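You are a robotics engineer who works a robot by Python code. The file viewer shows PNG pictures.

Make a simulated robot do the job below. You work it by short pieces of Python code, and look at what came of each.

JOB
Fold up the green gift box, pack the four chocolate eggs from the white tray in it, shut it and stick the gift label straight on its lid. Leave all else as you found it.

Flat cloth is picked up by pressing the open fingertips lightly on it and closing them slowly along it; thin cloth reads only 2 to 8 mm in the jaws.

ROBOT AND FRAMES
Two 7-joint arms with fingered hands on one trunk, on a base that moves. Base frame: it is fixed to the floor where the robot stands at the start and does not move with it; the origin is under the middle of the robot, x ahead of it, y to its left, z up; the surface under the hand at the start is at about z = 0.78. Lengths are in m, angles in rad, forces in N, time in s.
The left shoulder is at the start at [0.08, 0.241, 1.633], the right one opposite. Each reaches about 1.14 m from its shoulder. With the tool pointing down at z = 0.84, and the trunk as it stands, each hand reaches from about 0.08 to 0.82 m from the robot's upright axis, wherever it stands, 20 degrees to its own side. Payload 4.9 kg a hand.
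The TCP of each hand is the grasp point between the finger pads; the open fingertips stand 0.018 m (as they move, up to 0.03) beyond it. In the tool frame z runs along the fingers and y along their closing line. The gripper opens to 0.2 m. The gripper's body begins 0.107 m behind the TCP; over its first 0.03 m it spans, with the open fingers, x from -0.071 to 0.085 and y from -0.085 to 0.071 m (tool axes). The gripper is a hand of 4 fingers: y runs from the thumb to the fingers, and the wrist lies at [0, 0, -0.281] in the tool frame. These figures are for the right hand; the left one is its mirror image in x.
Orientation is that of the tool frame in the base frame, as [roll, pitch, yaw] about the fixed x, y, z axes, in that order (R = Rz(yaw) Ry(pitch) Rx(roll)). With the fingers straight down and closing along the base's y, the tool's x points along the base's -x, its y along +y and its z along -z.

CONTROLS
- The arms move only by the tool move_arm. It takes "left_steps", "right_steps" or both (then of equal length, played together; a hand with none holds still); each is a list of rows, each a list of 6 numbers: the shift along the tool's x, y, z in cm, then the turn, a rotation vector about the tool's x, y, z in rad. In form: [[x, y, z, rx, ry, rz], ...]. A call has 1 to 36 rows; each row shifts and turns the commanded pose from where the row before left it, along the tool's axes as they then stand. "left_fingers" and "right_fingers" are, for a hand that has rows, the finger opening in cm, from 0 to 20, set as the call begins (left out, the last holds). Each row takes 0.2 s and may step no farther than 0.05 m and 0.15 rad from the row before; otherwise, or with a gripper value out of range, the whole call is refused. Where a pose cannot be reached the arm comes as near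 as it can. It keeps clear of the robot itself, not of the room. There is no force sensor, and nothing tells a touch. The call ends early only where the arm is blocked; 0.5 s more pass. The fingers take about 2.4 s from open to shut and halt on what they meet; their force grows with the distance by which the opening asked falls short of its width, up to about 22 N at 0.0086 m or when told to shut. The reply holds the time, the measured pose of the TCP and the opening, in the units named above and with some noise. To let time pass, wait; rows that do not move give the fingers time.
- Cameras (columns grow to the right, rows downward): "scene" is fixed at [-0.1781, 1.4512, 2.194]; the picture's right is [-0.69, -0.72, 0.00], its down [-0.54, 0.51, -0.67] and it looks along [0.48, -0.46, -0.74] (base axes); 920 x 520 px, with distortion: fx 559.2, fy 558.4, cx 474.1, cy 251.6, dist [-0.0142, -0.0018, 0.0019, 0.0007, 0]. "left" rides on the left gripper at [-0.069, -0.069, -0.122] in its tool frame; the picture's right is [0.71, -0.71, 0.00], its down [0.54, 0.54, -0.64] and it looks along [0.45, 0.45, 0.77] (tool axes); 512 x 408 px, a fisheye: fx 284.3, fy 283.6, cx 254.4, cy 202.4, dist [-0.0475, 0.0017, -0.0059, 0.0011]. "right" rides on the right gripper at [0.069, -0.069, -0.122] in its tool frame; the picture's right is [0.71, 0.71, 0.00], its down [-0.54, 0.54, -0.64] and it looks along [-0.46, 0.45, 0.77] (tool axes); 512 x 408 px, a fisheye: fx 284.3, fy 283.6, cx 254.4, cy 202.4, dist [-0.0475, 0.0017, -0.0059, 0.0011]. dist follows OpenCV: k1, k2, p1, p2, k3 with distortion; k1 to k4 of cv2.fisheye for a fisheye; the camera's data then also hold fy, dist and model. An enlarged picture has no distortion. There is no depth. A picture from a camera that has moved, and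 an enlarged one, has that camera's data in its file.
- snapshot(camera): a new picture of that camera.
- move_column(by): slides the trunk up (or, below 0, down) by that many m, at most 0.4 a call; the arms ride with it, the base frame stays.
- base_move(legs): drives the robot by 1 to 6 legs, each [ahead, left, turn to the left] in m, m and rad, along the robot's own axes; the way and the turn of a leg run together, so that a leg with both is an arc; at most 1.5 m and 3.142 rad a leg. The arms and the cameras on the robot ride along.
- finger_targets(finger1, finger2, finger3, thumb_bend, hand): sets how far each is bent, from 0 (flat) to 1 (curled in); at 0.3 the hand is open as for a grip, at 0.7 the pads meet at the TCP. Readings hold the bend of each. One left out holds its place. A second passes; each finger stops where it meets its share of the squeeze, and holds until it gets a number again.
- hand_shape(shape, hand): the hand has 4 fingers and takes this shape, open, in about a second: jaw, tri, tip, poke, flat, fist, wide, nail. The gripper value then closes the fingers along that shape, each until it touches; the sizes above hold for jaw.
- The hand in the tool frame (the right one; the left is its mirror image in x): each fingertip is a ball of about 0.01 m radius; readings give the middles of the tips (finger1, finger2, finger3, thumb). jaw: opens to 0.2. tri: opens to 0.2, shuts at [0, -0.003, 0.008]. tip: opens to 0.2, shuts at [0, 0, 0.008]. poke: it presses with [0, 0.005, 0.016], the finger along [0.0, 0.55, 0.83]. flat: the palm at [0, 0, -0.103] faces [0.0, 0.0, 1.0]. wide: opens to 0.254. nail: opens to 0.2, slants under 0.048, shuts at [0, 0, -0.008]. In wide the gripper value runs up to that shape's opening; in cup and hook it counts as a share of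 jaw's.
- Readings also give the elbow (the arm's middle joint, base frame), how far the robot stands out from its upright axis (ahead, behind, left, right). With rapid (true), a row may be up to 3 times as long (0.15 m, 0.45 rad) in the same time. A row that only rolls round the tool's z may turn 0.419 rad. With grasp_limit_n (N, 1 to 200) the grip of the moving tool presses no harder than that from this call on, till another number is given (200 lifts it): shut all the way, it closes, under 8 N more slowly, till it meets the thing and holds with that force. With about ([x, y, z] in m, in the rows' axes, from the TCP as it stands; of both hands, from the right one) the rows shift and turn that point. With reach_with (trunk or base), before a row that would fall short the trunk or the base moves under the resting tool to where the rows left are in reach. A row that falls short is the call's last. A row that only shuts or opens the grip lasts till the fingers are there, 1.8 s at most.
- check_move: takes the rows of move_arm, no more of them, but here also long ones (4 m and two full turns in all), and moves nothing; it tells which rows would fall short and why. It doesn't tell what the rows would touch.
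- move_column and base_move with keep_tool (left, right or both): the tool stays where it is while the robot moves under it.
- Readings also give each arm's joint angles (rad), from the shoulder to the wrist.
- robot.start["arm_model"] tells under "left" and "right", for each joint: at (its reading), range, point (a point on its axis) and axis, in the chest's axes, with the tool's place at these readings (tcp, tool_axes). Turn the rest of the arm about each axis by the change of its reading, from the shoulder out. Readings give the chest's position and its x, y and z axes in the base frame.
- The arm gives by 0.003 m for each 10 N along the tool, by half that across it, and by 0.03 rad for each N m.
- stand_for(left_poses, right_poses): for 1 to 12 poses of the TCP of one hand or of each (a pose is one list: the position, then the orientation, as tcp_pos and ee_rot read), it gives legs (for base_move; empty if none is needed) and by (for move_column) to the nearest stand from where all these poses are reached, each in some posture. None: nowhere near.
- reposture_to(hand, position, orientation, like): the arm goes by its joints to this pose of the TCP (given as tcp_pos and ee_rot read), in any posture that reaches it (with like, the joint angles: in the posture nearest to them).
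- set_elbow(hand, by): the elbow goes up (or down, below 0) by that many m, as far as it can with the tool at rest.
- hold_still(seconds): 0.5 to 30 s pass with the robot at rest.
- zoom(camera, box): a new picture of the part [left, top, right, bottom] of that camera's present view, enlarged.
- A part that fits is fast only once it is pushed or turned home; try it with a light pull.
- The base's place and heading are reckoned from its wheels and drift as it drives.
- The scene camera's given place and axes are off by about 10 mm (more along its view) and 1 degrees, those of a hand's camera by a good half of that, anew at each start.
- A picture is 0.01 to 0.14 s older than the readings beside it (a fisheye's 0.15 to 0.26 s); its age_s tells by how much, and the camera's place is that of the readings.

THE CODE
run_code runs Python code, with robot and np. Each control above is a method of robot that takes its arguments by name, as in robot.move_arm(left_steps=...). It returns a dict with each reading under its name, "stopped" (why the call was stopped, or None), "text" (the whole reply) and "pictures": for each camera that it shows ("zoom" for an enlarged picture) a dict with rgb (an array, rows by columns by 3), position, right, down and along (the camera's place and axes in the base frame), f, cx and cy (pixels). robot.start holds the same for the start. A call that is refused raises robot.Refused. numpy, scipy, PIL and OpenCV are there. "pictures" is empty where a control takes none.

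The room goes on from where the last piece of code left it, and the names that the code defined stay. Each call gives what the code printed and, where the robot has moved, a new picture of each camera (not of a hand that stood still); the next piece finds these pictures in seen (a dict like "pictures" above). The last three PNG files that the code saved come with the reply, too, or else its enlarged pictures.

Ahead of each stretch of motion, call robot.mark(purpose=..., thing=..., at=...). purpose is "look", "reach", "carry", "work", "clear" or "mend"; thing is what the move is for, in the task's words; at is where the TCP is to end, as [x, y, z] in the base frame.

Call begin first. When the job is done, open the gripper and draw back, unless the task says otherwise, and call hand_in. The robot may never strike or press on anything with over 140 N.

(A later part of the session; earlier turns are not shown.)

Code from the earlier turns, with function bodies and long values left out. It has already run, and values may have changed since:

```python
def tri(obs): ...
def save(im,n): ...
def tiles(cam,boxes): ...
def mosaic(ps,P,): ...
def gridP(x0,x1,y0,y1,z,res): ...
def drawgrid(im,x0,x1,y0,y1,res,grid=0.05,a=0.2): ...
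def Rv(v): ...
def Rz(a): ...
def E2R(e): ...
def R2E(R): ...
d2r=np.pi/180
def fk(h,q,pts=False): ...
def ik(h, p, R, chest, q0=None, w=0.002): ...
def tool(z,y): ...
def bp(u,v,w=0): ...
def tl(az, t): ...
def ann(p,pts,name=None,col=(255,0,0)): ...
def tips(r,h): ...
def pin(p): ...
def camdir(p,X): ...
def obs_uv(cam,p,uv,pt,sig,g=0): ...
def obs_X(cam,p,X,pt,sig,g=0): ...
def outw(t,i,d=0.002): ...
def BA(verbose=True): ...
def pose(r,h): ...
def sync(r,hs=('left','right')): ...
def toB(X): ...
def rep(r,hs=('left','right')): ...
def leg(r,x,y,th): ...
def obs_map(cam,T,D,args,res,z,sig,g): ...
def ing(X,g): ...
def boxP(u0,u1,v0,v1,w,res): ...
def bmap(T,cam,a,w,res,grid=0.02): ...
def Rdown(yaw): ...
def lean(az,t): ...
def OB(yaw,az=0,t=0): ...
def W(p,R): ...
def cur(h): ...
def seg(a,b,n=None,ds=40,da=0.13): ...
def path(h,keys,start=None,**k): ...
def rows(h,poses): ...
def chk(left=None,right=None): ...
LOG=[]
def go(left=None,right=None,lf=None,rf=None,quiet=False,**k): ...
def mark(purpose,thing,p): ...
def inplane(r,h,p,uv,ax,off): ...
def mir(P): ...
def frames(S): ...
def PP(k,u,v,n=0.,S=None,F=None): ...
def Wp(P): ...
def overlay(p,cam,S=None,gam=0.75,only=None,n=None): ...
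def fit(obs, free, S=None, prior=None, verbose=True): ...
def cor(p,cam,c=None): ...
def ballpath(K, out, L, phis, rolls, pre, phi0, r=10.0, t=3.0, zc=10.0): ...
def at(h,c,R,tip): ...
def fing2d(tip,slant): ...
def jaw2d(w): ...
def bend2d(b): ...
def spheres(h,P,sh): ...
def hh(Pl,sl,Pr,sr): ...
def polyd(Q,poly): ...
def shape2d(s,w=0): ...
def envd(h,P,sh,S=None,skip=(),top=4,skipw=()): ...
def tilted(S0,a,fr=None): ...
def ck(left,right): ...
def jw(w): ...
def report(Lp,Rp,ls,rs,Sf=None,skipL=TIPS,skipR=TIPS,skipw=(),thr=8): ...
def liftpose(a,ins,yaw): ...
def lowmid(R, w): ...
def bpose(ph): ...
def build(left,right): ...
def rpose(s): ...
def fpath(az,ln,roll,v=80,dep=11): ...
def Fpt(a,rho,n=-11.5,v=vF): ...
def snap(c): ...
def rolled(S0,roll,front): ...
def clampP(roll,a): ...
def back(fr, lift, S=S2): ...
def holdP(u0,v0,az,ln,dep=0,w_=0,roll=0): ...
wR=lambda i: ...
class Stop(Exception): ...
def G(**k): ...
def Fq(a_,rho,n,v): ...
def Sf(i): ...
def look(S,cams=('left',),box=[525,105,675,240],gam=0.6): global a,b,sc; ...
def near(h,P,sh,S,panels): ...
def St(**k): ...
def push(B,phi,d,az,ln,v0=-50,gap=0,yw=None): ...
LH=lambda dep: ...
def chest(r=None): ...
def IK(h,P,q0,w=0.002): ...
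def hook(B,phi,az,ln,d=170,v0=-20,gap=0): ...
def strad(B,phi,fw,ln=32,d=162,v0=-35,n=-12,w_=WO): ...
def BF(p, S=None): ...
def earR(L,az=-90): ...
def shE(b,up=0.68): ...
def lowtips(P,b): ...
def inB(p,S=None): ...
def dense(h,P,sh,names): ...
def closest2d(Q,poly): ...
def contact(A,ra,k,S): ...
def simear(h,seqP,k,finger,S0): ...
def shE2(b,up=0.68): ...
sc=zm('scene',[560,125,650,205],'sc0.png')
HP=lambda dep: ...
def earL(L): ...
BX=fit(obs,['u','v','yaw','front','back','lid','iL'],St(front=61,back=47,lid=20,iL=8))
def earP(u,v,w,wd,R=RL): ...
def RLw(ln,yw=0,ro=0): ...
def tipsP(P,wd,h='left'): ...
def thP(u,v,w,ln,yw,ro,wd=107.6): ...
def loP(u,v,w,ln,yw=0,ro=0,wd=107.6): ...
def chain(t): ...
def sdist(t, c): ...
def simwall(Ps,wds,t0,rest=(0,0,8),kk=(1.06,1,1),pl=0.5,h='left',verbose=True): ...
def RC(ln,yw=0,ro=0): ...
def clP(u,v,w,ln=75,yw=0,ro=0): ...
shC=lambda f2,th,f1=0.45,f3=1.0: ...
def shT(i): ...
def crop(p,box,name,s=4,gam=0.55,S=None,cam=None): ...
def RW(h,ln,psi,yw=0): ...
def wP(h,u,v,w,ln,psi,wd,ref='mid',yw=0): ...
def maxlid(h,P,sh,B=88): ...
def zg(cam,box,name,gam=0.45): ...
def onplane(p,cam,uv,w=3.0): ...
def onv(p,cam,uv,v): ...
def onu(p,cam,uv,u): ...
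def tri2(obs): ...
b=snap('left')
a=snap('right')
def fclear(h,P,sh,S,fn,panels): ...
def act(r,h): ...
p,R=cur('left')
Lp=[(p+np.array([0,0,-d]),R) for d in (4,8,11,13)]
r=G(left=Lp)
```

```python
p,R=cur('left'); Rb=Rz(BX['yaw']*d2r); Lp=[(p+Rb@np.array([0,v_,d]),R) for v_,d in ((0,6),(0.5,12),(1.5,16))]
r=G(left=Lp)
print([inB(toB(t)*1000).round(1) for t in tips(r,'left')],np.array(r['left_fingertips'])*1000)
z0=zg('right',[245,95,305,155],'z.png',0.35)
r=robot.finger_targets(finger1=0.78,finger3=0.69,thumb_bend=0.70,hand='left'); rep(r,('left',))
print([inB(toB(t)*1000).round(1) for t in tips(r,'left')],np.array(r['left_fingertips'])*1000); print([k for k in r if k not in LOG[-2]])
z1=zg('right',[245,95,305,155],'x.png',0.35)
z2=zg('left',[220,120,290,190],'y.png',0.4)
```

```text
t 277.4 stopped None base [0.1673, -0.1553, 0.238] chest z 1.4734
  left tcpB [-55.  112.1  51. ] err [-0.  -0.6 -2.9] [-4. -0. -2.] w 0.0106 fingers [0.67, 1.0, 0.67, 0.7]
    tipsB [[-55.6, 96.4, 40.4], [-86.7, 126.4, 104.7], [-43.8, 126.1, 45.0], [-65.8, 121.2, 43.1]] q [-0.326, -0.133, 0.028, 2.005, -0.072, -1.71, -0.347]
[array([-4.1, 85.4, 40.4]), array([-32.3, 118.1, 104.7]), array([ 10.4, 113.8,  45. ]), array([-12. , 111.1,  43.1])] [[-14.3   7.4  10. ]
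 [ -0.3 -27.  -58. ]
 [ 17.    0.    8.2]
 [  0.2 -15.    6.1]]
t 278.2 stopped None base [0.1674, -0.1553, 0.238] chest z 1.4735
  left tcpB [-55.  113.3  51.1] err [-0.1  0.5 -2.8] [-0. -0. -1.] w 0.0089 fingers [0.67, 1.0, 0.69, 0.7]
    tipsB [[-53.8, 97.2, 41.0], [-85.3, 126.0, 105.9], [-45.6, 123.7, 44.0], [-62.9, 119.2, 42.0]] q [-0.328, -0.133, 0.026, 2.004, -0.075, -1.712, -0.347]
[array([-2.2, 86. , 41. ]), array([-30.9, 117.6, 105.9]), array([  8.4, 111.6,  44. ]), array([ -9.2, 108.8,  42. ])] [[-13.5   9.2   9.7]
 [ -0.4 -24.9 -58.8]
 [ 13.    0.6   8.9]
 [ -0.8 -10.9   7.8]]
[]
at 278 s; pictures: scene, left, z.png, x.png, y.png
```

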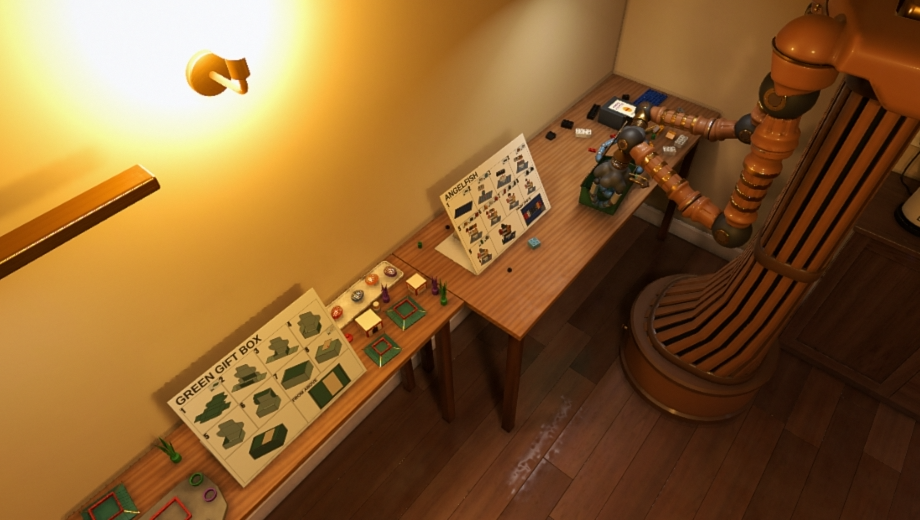

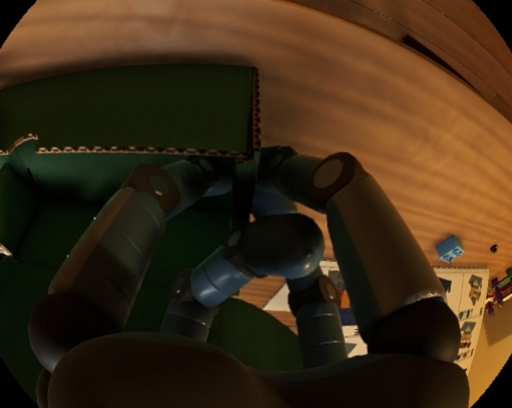

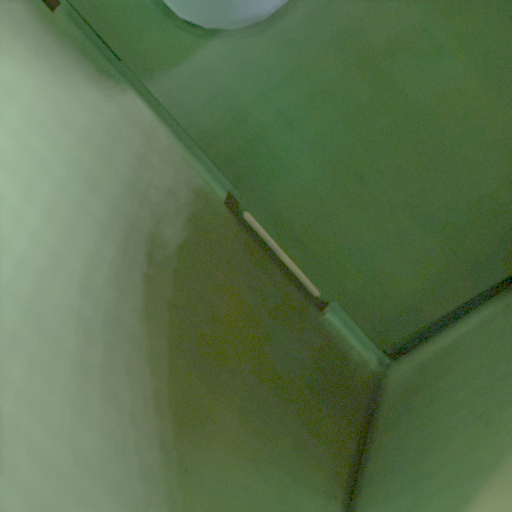

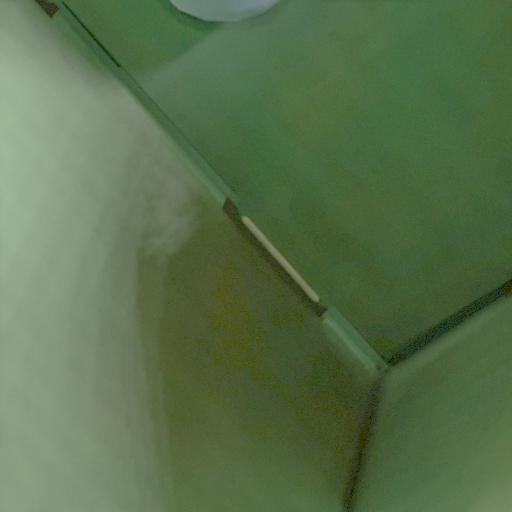

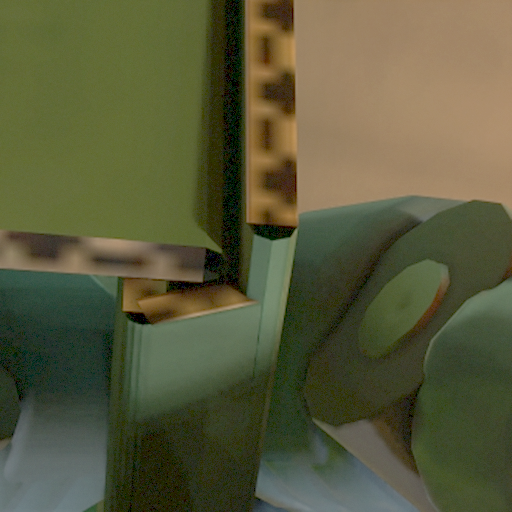

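```python
print(r['right_bend'],np.array(r['right_fingertips'])*1000)
z2=zg('left',[205,165,265,225],'y.png',0.3)
z1=zg('right',[222,65,282,125],'x.png',0.35)
```

```text
[0.45, 0.41, 1.0, 0.47] [[ 71.9  -0.4   8.7]
 [ -0.2  83.3   9.5]
 [ 26.2   0.  -56.7]
 [  0.1 -67.1   8.4]]
at 278 s; pictures: y.png, x.png
```

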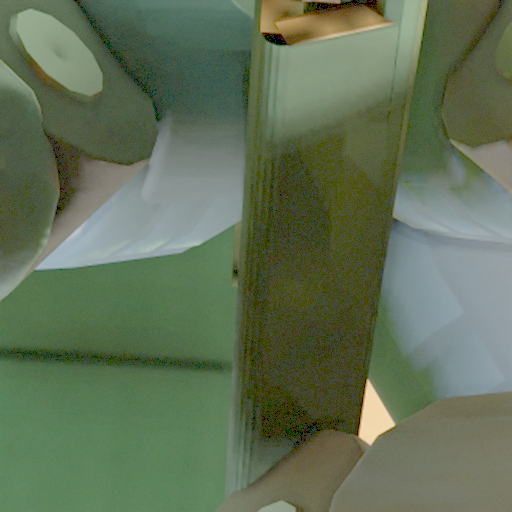

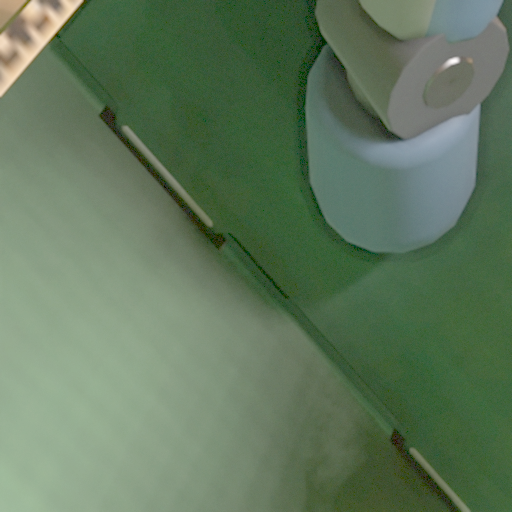

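```python
r=robot.finger_targets(finger2=0.408,hand='right')
print(r['right_bend'],np.array(r['right_fingertips'])*1000)
p,R=cur('left'); Rb=Rz(BX['yaw']*d2r); Lp=[(p+Rb@np.array([0,v_,-d]),R) for v_,d in ((0,7),(0,13),(0,18),(0,22))]
r=G(left=Lp)
print([inB(toB(t)*1000).round(1) for t in tips(r,'left')],np.array(r['left_fingertips'])*1000); print([k for k in r if k not in LOG[-2]])
z0=zg('right',[215,40,335,160],'z.png',0.35)
z1=zg('right',[222,65,282,125],'x.png',0.35)
z2=zg('left',[220,140,290,210],'y.png',0.4)
```

```text
[0.45, 0.4, 1.0, 0.46] [[ 71.9  -0.4   8.7]
 [ -0.3  83.8   9.1]
 [ 26.2   0.  -56.7]
 [ -0.4 -69.9   7.8]]
t 280.8 stopped None base [0.1673, -0.1552, 0.238] chest z 1.4744
  left tcpB [-53.3 111.8  45.2] err [ 1.7 -0.9 13.3] [-10.  -8.  -5.] w 0.0085 fingers [0.68, 1.0, 0.68, 0.7]
    tipsB [[-49.8, 94.7, 35.5], [-85.4, 127.8, 101.2], [-42.6, 121.0, 38.6], [-59.2, 116.6, 38.9]] q [-0.325, -0.131, 0.028, 1.986, -0.066, -1.689, -0.351]
[array([ 1.5, 83.1, 35.5]), array([-30.9, 119.4, 101.2]), array([ 11.2, 108.6,  38.6]), array([ -5.8, 105.8,  38.9])] [[-13.   11.6   9.9]
 [  1.1 -27.4 -60.6]
 [ 12.8   2.3   8.6]
 [ -0.3  -8.3   5.2]]
[]
at 281 s; pictures: scene, left, z.png, x.png, y.png
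```

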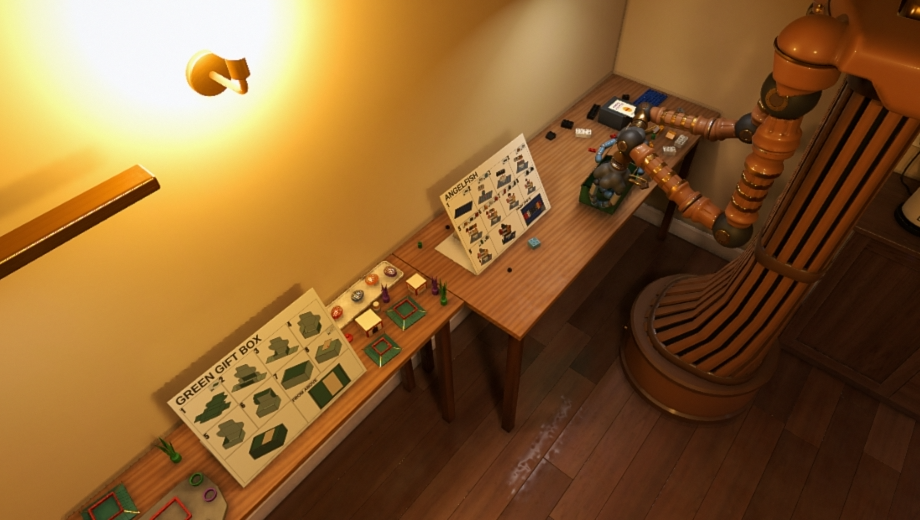

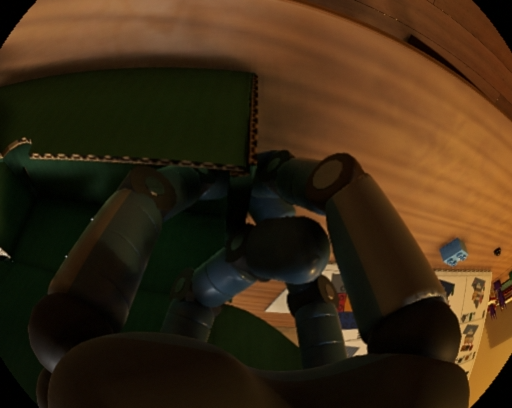

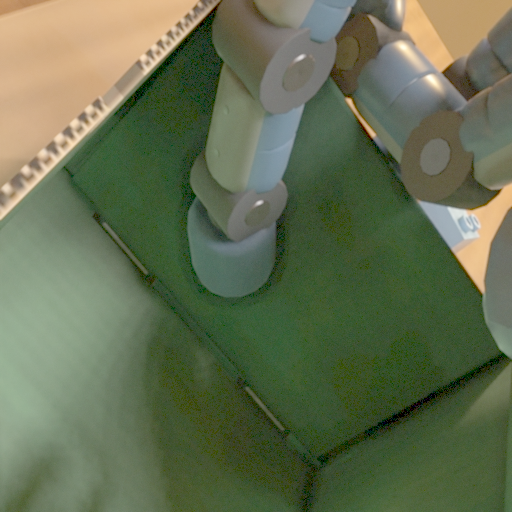

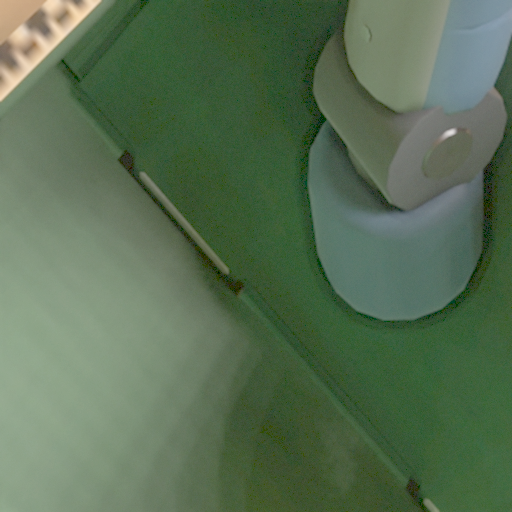

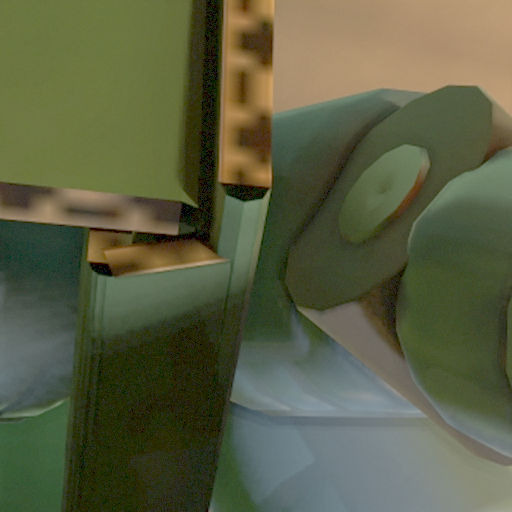

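```python
p,R=cur('left'); Lp=[(p+np.array([0,0,d]),R) for d in (8,14)]
r=G(left=Lp)
r=robot.finger_targets(finger1=0.61,finger3=0.63,thumb_bend=0.63,hand='left'); rep(r,('left',))
z0=zg('right',[222,65,282,125],'z.png',0.35)
p,R=cur('left'); Lp=[(p+np.array([0,0,d]),R) for d in (6,12)]
r=G(left=Lp)
print([inB(toB(t)*1000).round(1) for t in tips(r,'left')],np.array(r['left_fingertips'])*1000); print([k for k in r if k not in LOG[-2]])
z1=zg('right',[222,65,282,125],'x.png',0.35)
z2=zg('left',[200,120,290,210],'y.png',0.4)
```

```text
t 281.7 stopped None base [0.1674, -0.1553, 0.238] chest z 1.4729
  left tcpB [-54.3 111.8  46.7] err [ 0.7 -0.9  0.8] [-10.  -8.  -5.] w 0.0093 fingers [0.67, 1.0, 0.68, 0.7]
    tipsB [[-51.7, 94.5, 36.9], [-86.2, 127.0, 102.1], [-43.5, 121.0, 40.1], [-60.0, 116.7, 39.4]] q [-0.325, -0.134, 0.026, 1.997, -0.066, -1.695, -0.349]
t 283.0 stopped None base [0.1673, -0.1552, 0.238] chest z 1.4732
  left tcpB [-52.6 113.4  48.6] err [2.4 0.6 2.7] [-10.  -6.   4.] w 0.0265 fingers [0.62, 1.0, 0.63, 0.64]
    tipsB [[-63.6, 89.5, 34.9], [-83.8, 127.7, 101.2], [-36.2, 133.9, 41.7], [-73.0, 129.6, 35.3]] q [-0.323, -0.133, 0.026, 1.997, -0.065, -1.7, -0.344]
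t 284.0 stopped None base [0.1674, -0.1553, 0.238] chest z 1.4726
  left tcpB [-53.1 112.2  56.3] err [ 1.8 -0.6 -1.6] [-4. -4.  1.] w 0.0338 fingers [0.6, 1.0, 0.63, 0.63]
    tipsB [[-62.4, 80.9, 42.3], [-84.2, 126.0, 108.7], [-36.7, 134.9, 51.4], [-73.4, 127.7, 44.7]] q [-0.326, -0.131, 0.023, 2.014, -0.073, -1.719, -0.342]
[array([-12.3,  70.5,  42.3]), array([-29.8, 117.5, 108.7]), array([ 18.3, 121.9,  51.4]), array([-18.9, 118.2,  44.7])] [[-32.4   9.1  11.4]
 [ -0.2 -26.2 -56.7]
 [ 27.2  -0.7   8.3]
 [ -0.4 -26.8   8.2]]
[]
at 284 s; pictures: scene, left, z.png, x.png, y.png
```

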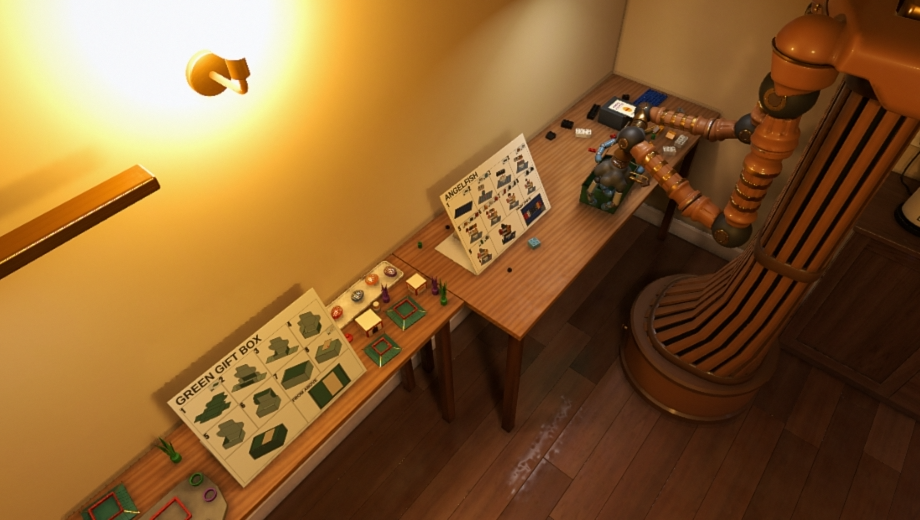

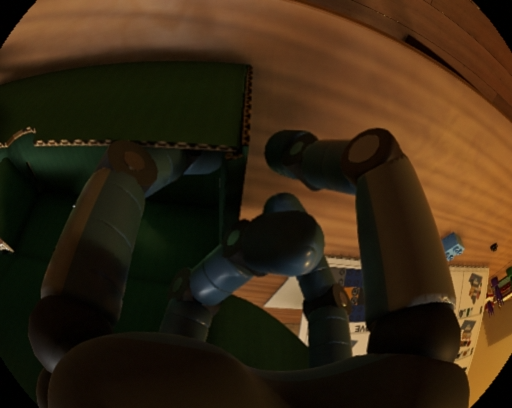

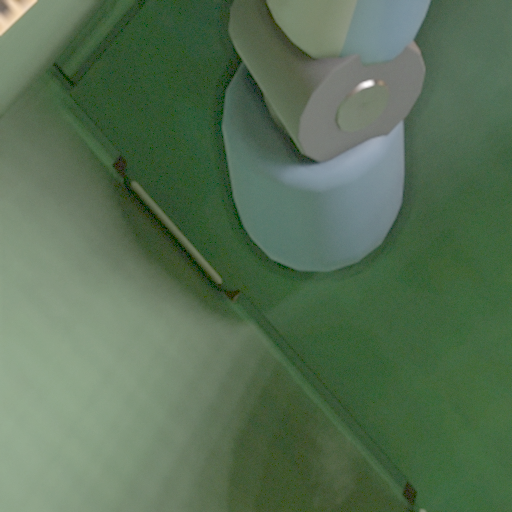

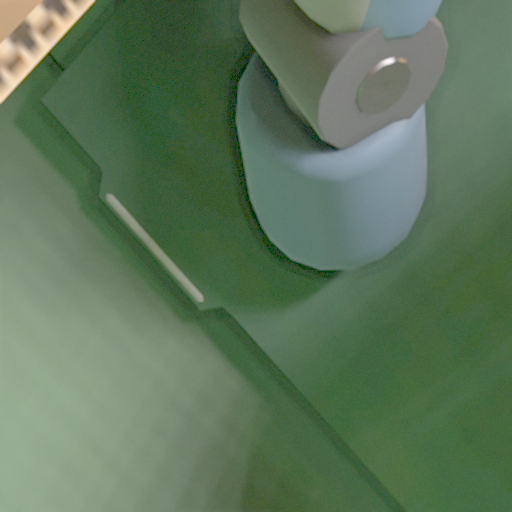

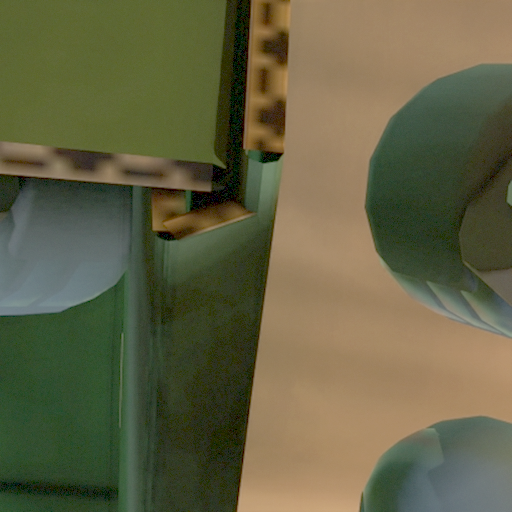

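```python
look(St(sL=55,iL=112,lid=12),('left','right'),box=[525,105,675,240],gam=0.5)
print(inB(act(r,'left')[0]),inB(act(r,'left')[0]+act(r,'left')[1]@np.array([0,-1,-40.])))
```

```text
[ -0.19245723 100.86575698  56.3       ] [ -8.00149558 101.21764305  95.54149712]
at 284 s; pictures: o1.png, o3.png, o2.png
```

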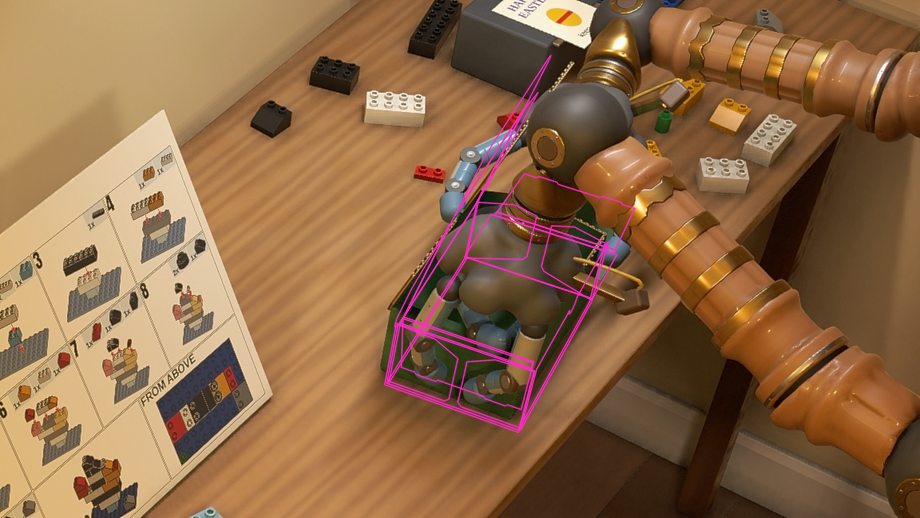

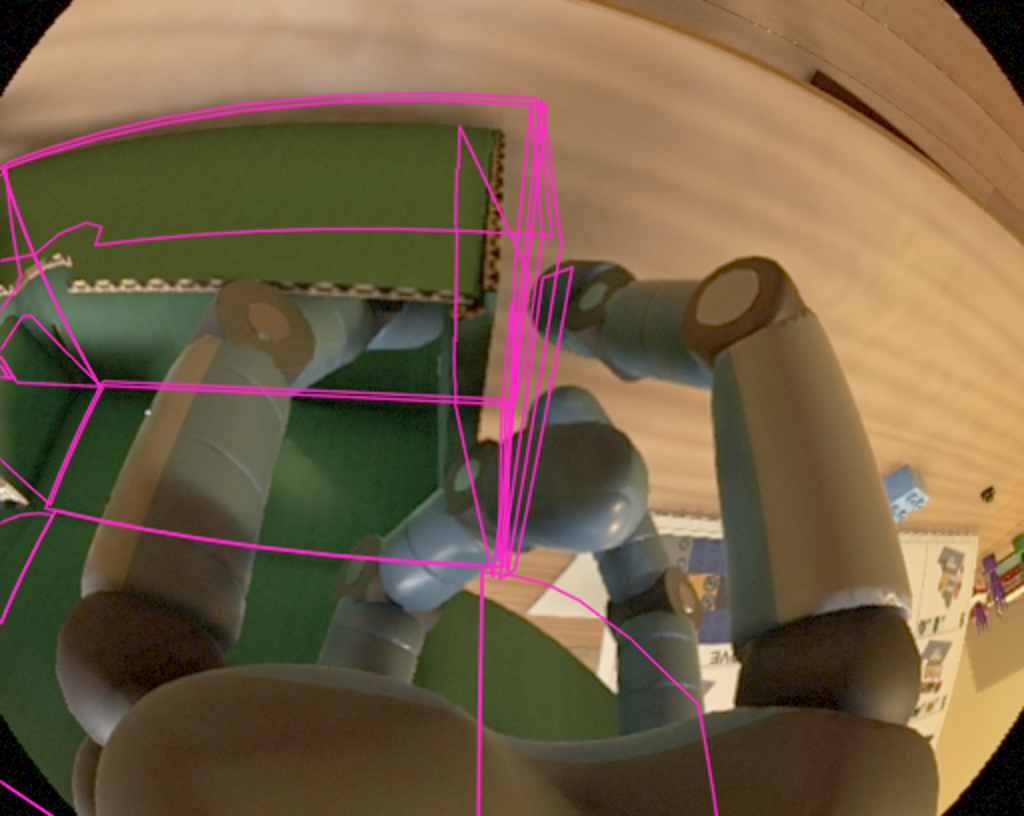

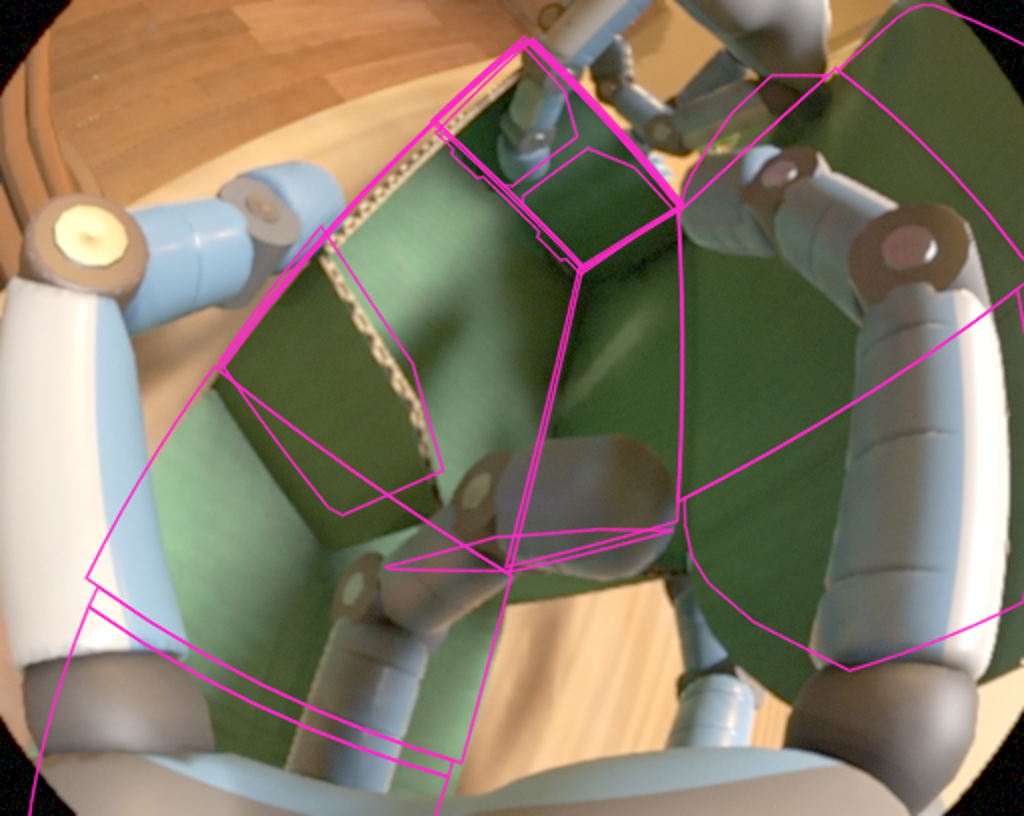

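```python
obs=[('right',a,(213/2,388/2),'base',(-67.5,-108,0)),('right',a,(320/2,252/2),'front',(-143.5,-105,0)),('right',a,(690/2,575/2),'back',(144.5,-105,0)),('right',a,(330/2,549/2),'eFR',(-74,-167,0)),('right',a,(507/2,602/2),'base',(67.5,-108,0)),
('left',b,(501/2,132/2),'oL',(-67.5,108,0)),('left',z2,(265,152),'oL',(-67.5,185.3,0)),('left',z2,(212,177),'front',(-143.5,104.5,0)),('left',z2,(163,233),'iL',(-63.5,193,0)),('scene',sc,(380,367),'oL',(67.5,108,-1.5)),('scene',sc,(518,419),'oL',(-67.5,108,-1.5)),
('right',z1,(108,197),'iL',(-45,271,-2)),('right',z1,(200,299),'iL',(-25,271,-2)),('left',z2,(122,335),'iL',(25,271,-2)),('left',z2,(121,426),'iL',(45,271,-2))]
S1=fit(obs,['u','v','yaw','w','roll','pitch','oL','iL','front','back','eFR'],St(sL=55,iL=112,v=0))
BX.update({k:S1[k] for k in ('u','v','yaw')})
pa=act(r,'left'); print(inB(pa[0]),'D',inB(pa[0]+pa[1]@np.array([0,-1,-40.])),'z',pa[1][:,2]@Rz(BX['yaw']*d2r),'x',pa[1][:,0]@Rz(BX['yaw']*d2r))
print([inB(toB(t)*1000).round(1) for t in tips(r,'left')],[inB(toB(t)*1000).round(1) for t in tips(r,'right')], inB(PP('iL',0,193,S=S1)))
look(S1,('left','right'),box=[525,105,675,240],gam=0.5)
```

```text
{'u': -35.9, 'v': -0.6, 'yaw': 3.3, 'w': 1.9, 'roll': 0.0, 'pitch': 0.0, 'oL': 92.0, 'iL': 118.2, 'front': 90.9, 'back': 86.9, 'eFR': 68.9} res [3.7 0.9 0.6 1.3 3.8 1.4 0.9 1.6 0.3 2.7 5.7 3.4 3.7 1.2 1.5]
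[-10.77533919 113.57966346  56.3       ] D [-18.59197711 113.65090643  95.54149712] z [ 0.17626248  0.01396254 -0.98424417] x [0.61803146 0.77667677 0.12169758]
[array([-21.8,  82.8,  42.3]), array([-41. , 129.1, 108.7]), array([  7. , 135.3,  51.4]), array([-30.1, 130.3,  44.7])] [array([ -9.4, -62. , 135.8]), array([ 78. , -74.6,  66.3]), array([  -2.8, -136.6,  108.3]), array([-75.1, -88.2,  66. ])] [3.68834090e-02 9.98057135e+01 8.54771181e+01]
at 284 s; pictures: o1.png, o3.png, o2.png
```

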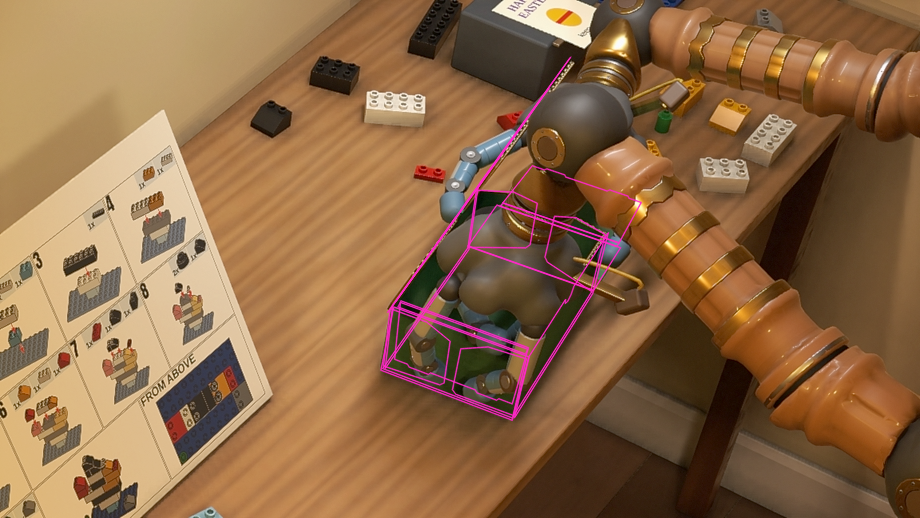

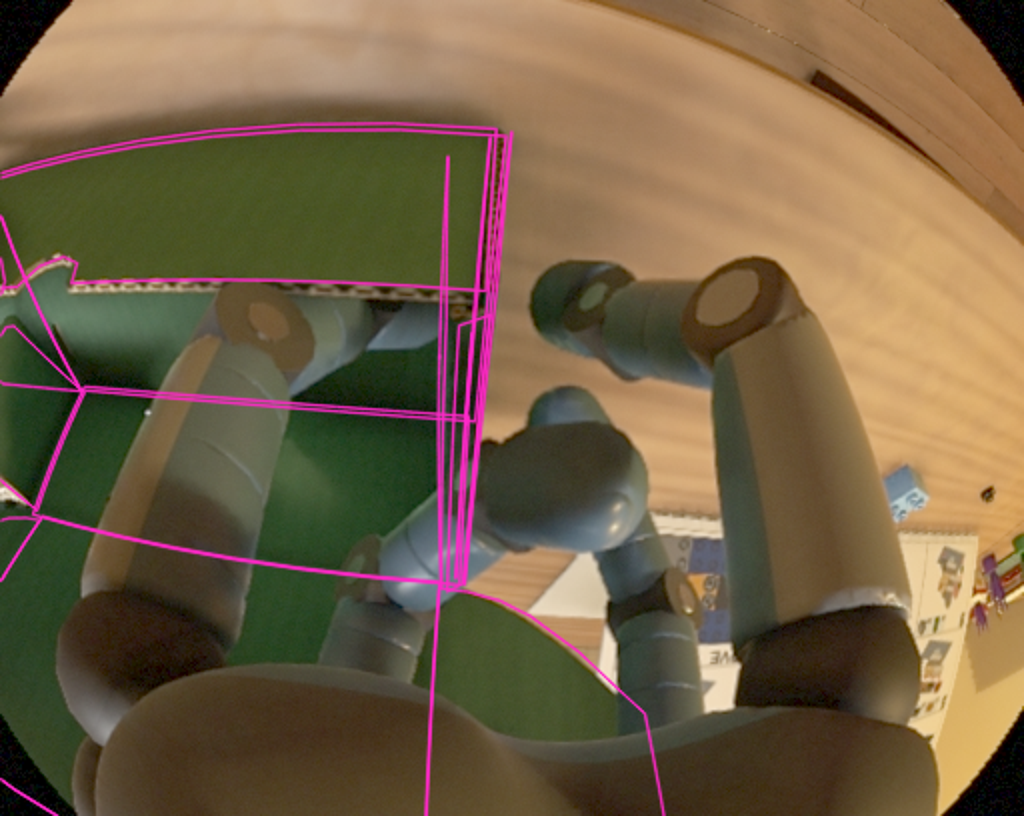

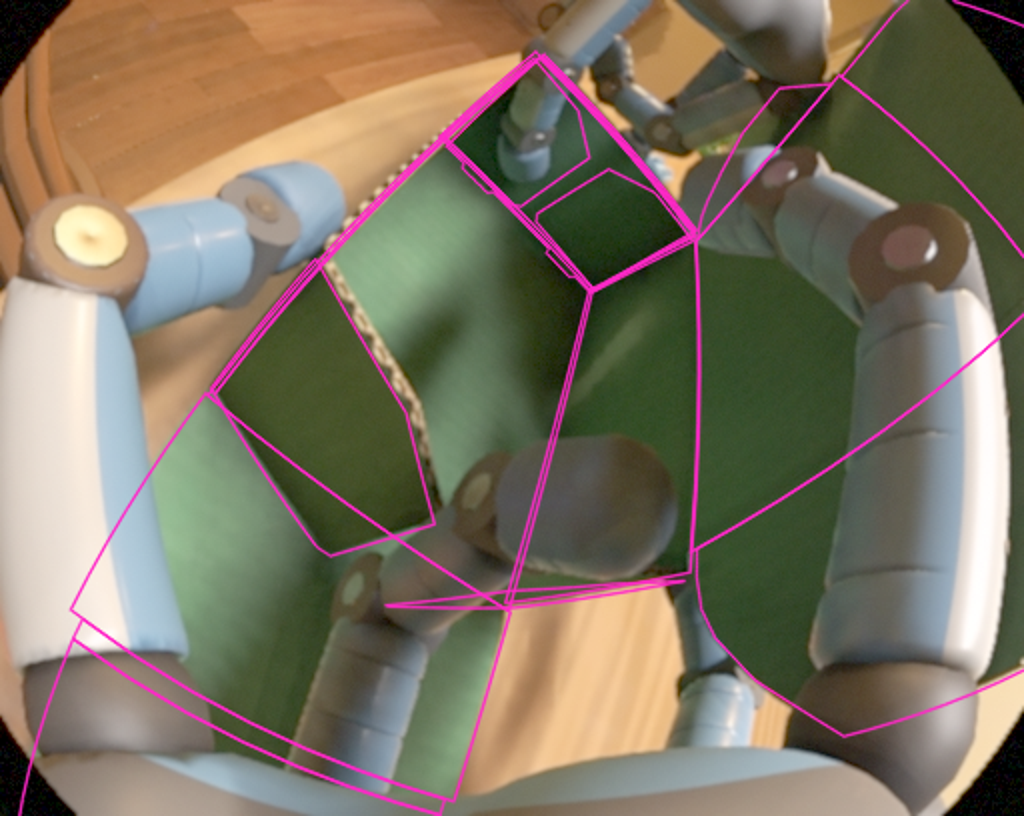

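```python
p,R=cur('left'); Rb=Rz(BX['yaw']*d2r); ax=Rb[:,0]
Q=Rv(ax*5*d2r); c=p+R@np.array([0,0,8.]); p1=c+Q@(p-c)+Rb@np.array([5,-10,0]); R1=Q@R
mid=seg((p,R),(p1,R1),3)
Lp=[(mid[0][0]+[0,0,3],mid[0][1]),(mid[1][0]+[0,0,4],mid[1][1]),(p1+[0,0,2],R1)]
print('D',inB(p1+R1@np.array([0,-1,-40.])),'tips',inB(p1+R1@np.array([0,0,8.])),ck(Lp,None))
mark('mend','tabs of the left wall',p1)
r=G(left=Lp)
r=robot.finger_targets(finger1=0.74,finger3=0.66,thumb_bend=0.65,hand='left'); rep(r,('left',))
pa=act(r,'left'); print('D',inB(pa[0]+pa[1]@np.array([0,-1,-40.])))
print([inB(toB(t)*1000).round(1) for t in tips(r,'left')],np.array(r['left_fingertips'])*1000)
z0=zg('right',[215,40,335,160],'z.png',0.35)
look(St(sL=55,iL=120,lid=12),('left',),box=[525,105,675,240],gam=0.5)
z0=zg('right',[215,40,335,160],'z.png',0.35)
```

```text
D [-15.25632452 100.05222227  96.94851922] tips [ -6.2001313  104.39064451  50.        ] every row is in reach
t 285.6 stopped None base [0.1674, -0.1552, 0.238] chest z 1.4726
  left tcpB [-48.2 100.7  58.1] err [ 1.2 -1.7 -1.7] [-3. -4.  1.] w 0.0274 fingers [0.62, 1.0, 0.63, 0.63]
    tipsB [[-59.4, 78.9, 42.5], [-79.0, 109.8, 111.7], [-31.8, 123.7, 55.1], [-70.0, 119.9, 46.1]] q [-0.361, -0.089, -0.016, 1.976, -0.173, -1.761, -0.304]
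t 286.7 stopped None base [0.1674, -0.1553, 0.238] chest z 1.4726
  left tcpB [-48.6 102.5  58. ] err [ 0.8  0.1 -1.8] [-0.  1.  6.] w 0.0166 fingers [0.64, 1.0, 0.66, 0.65]
    tipsB [[-57.2, 84.3, 44.5], [-79.1, 111.3, 111.8], [-36.6, 120.4, 53.1], [-63.9, 114.4, 51.3]] q [-0.361, -0.089, -0.014, 1.974, -0.171, -1.763, -0.302]
D [-14.41425405 100.11118881  97.12414685]
[array([-16.4,  85.9,  44.5]), array([-36.8, 114.2, 111.8]), array([  6.2, 120.8,  53.1]), array([-21.4, 116.4,  51.3])] [[-22.    3.    9.7]
 [ -0.2 -26.2 -56.7]
 [ 20.2  -1.2   8.8]
 [ -0.5 -19.7   5.4]]
at 287 s; pictures: scene, left, o1.png, o3.png, z.png
```

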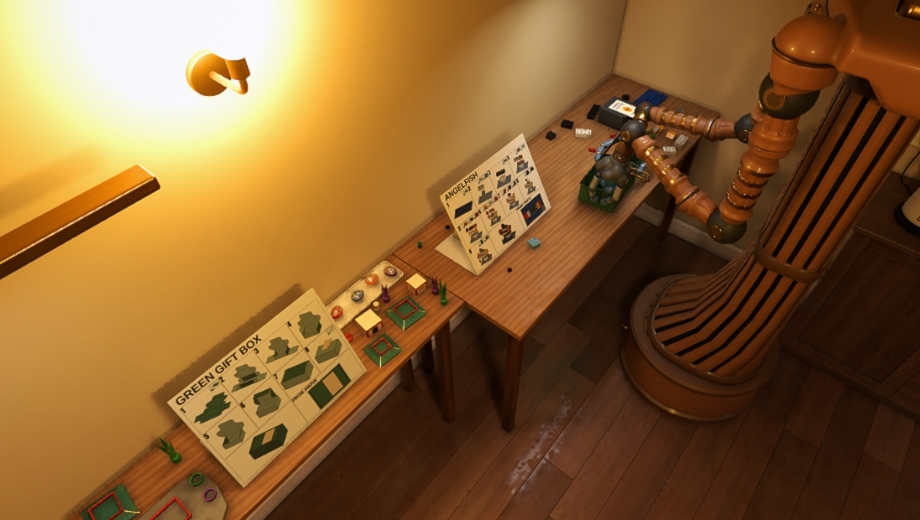

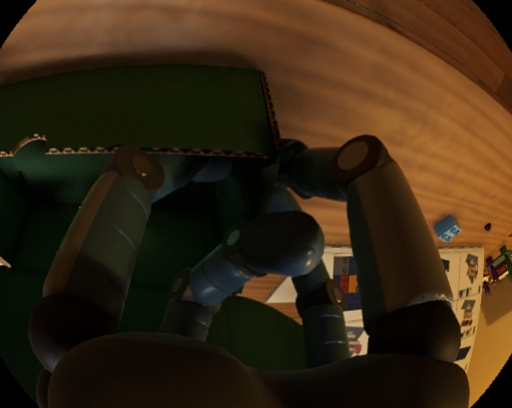

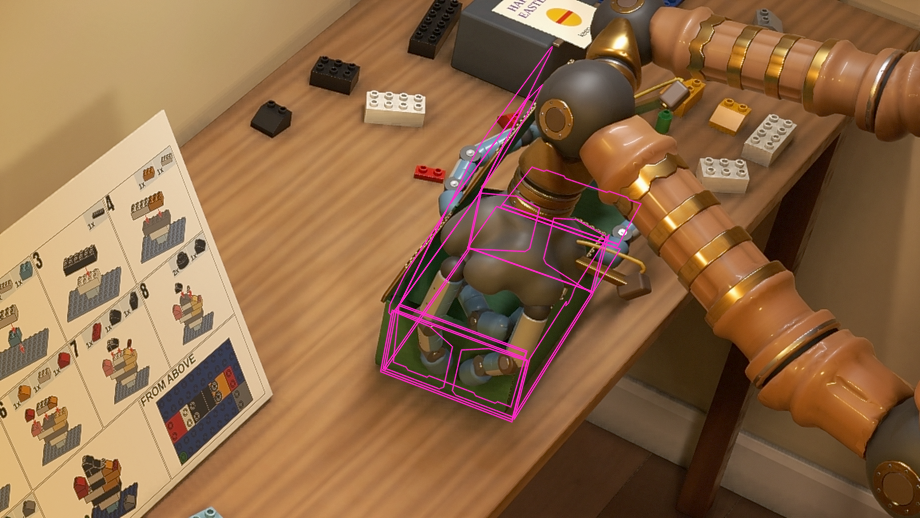

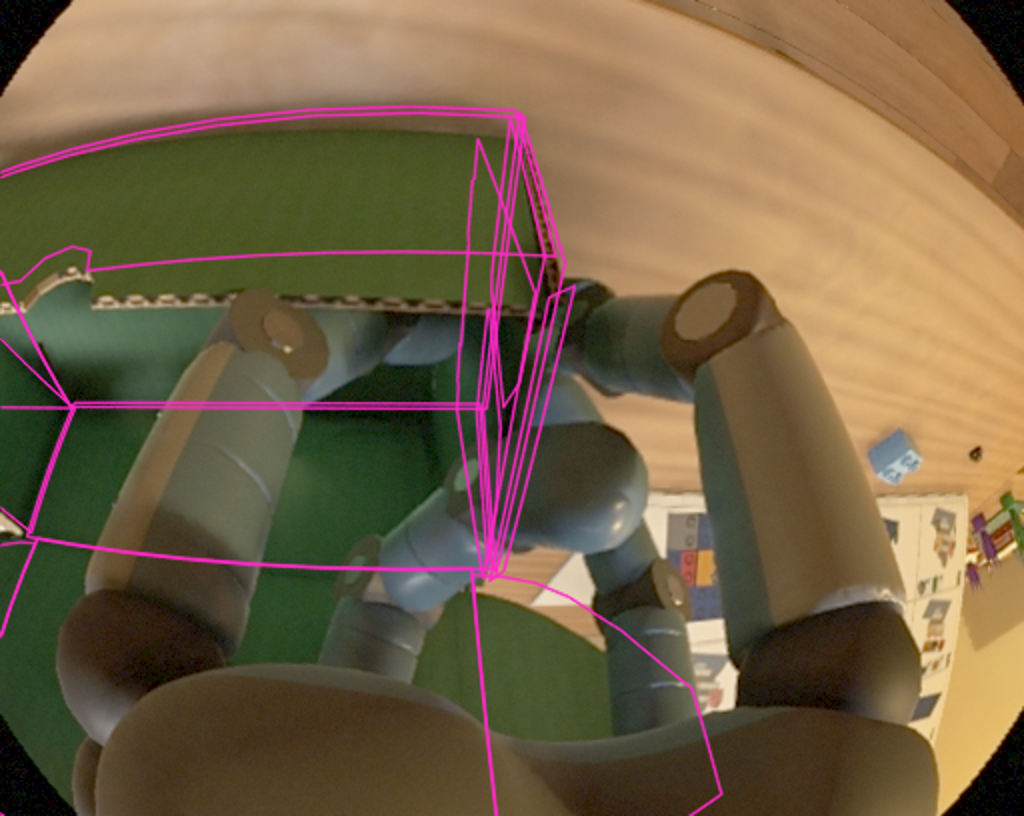

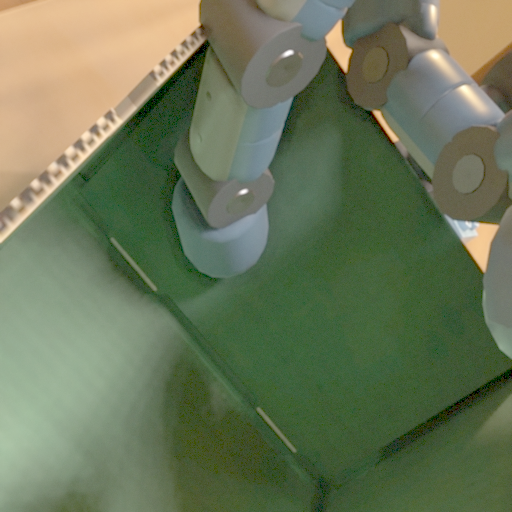

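```python
p,R=cur('left'); Rb=Rz(BX['yaw']*d2r); Lp=[(p+Rb@np.array([0,-1.,-3]),R),(p+Rb@np.array([0,-1.5,-6]),R)]
mark('work','tabs of the left wall',Lp[-1][0])
r=G(left=Lp)
r=robot.finger_targets(finger1=0.78,hand='left'); rep(r,('left',))
pa=act(r,'left'); print('D',inB(pa[0]+pa[1]@np.array([0,-1,-40.])))
print([inB(toB(t)*1000).round(1) for t in tips(r,'left')],np.array(r['left_fingertips'])*1000)
z0=zg('right',[215,40,335,160],'z.png',0.35)
z1=zg('right',[225,75,285,135],'x.png',0.35)
z2=zg('left',[225,130,305,210],'y.png',0.4)
```

```text
t 287.6 stopped None base [0.1674, -0.1553, 0.238] chest z 1.4727
  left tcpB [-47.7  99.2  53.8] err [ 1.5 -1.6 -0. ] [-9.  0.  4.] w 0.0202 fingers [0.65, 1.0, 0.66, 0.66]
    tipsB [[-56.5, 82.6, 41.6], [-79.0, 110.0, 108.4], [-35.7, 117.0, 48.8], [-66.9, 116.0, 41.2]] q [-0.36, -0.087, -0.014, 1.963, -0.164, -1.752, -0.3]
t 288.5 stopped None base [0.1673, -0.1553, 0.238] chest z 1.4726
  left tcpB [-47.9 100.6  52.6] err [ 1.4 -0.3 -1.2] [-3. -3.  2.] w 0.0117 fingers [0.7, 1.0, 0.66, 0.64]
    tipsB [[-53.1, 90.5, 43.5], [-78.5, 108.6, 107.4], [-35.8, 118.4, 47.7], [-64.2, 113.9, 45.4]] q [-0.361, -0.089, -0.016, 1.963, -0.169, -1.751, -0.298]
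D [-14.00238804  98.32056683  91.70549392]
[array([-12. ,  91.9,  43.5]), array([-36.3, 111.4, 107.4]), array([  6.9, 118.8,  47.7]), array([-21.7, 115.9,  45.4])] [[-12.7   1.2   6.9]
 [ -0.8 -25.3 -57.9]
 [ 20.2  -1.2   8.8]
 [ -0.1 -21.4   5.8]]
at 289 s; pictures: scene, left, z.png, x.png, y.png
```

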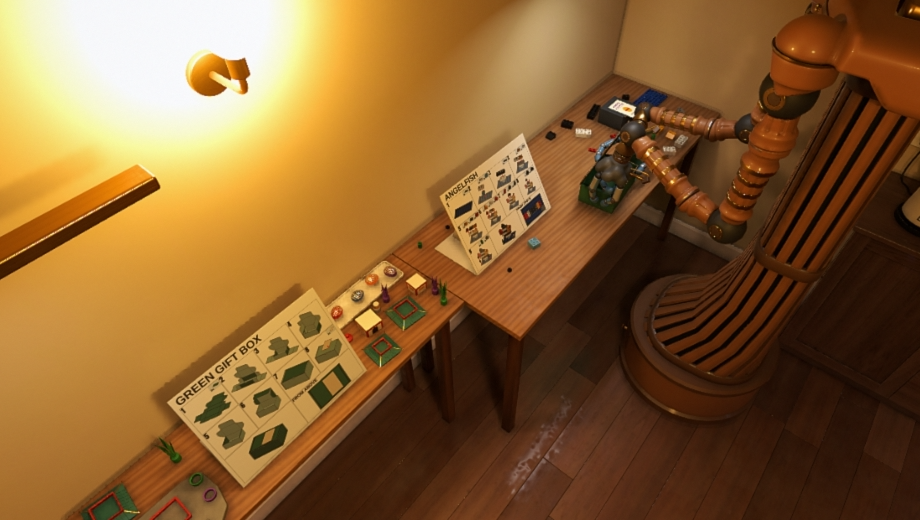

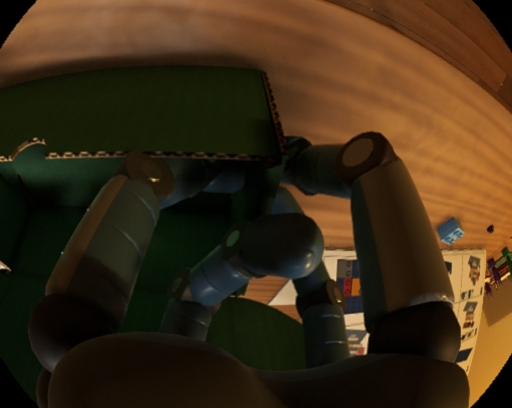

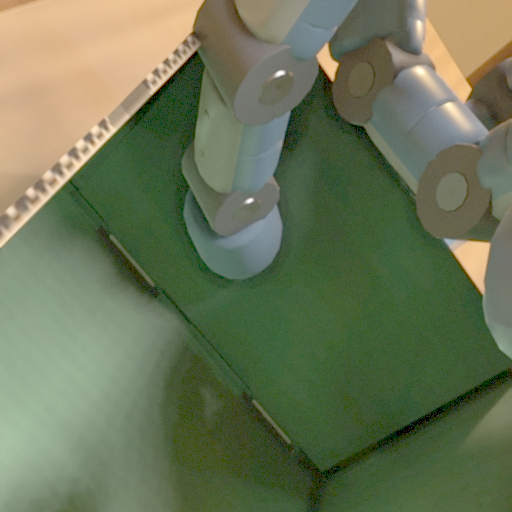

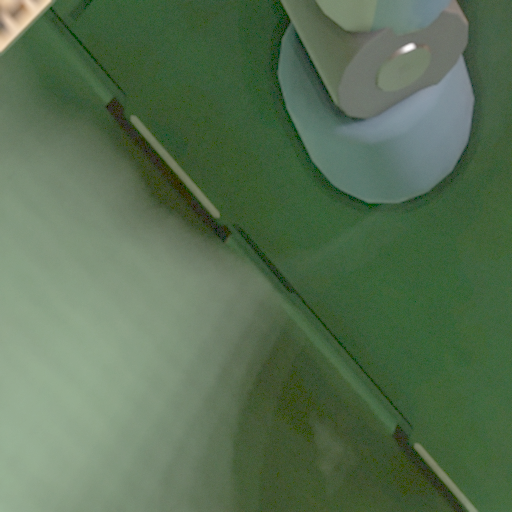

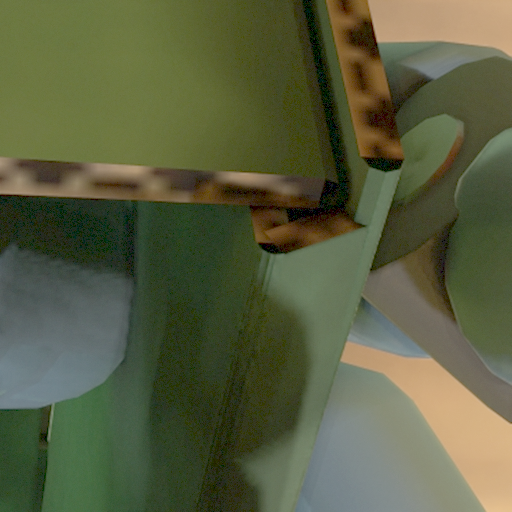

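```python
p,R=cur('left'); Lp=[(p+np.array([0,0,-d]),R) for d in (4,8,11)]
r=G(left=Lp)
pa=act(r,'left'); print('D',inB(pa[0]+pa[1]@np.array([0,-1,-40.])))
print([inB(toB(t)*1000).round(1) for t in tips(r,'left')],np.array(r['left_fingertips'])*1000); print([k for k in r if k not in LOG[-2]])
z0=zg('right',[215,40,335,160],'z.png',0.35)
z1=zg('right',[225,75,285,135],'x.png',0.35)
z2=zg('left',[225,135,305,215],'y.png',0.4)
```

```text
t 289.6 stopped None base [0.1674, -0.1553, 0.238] chest z 1.4728
  left tcpB [-47.9  99.6  49.5] err [ 1.4 -1.3  6.7] [4. 3. 4.] w 0.0126 fingers [0.71, 1.0, 0.66, 0.66]
    tipsB [[-52.0, 90.3, 44.0], [-80.3, 109.2, 108.6], [-34.7, 116.9, 45.8], [-64.8, 115.0, 37.6]] q [-0.363, -0.082, -0.017, 1.946, -0.175, -1.749, -0.297]
D [-13.77147155  96.98529412  88.62323255]
[array([-10.9,  91.7,  44. ]), array([-38.1, 112.2, 108.6]), array([  7.9, 117.2,  45.8]), array([-22.3, 117. ,  37.6])] [[-10.8   1.8   3.6]
 [  0.4 -28.1 -62. ]
 [ 20.7   0.1   7.8]
 [  0.3 -23.5  10.7]]
[]
at 290 s; pictures: scene, left, z.png, x.png, y.png
```

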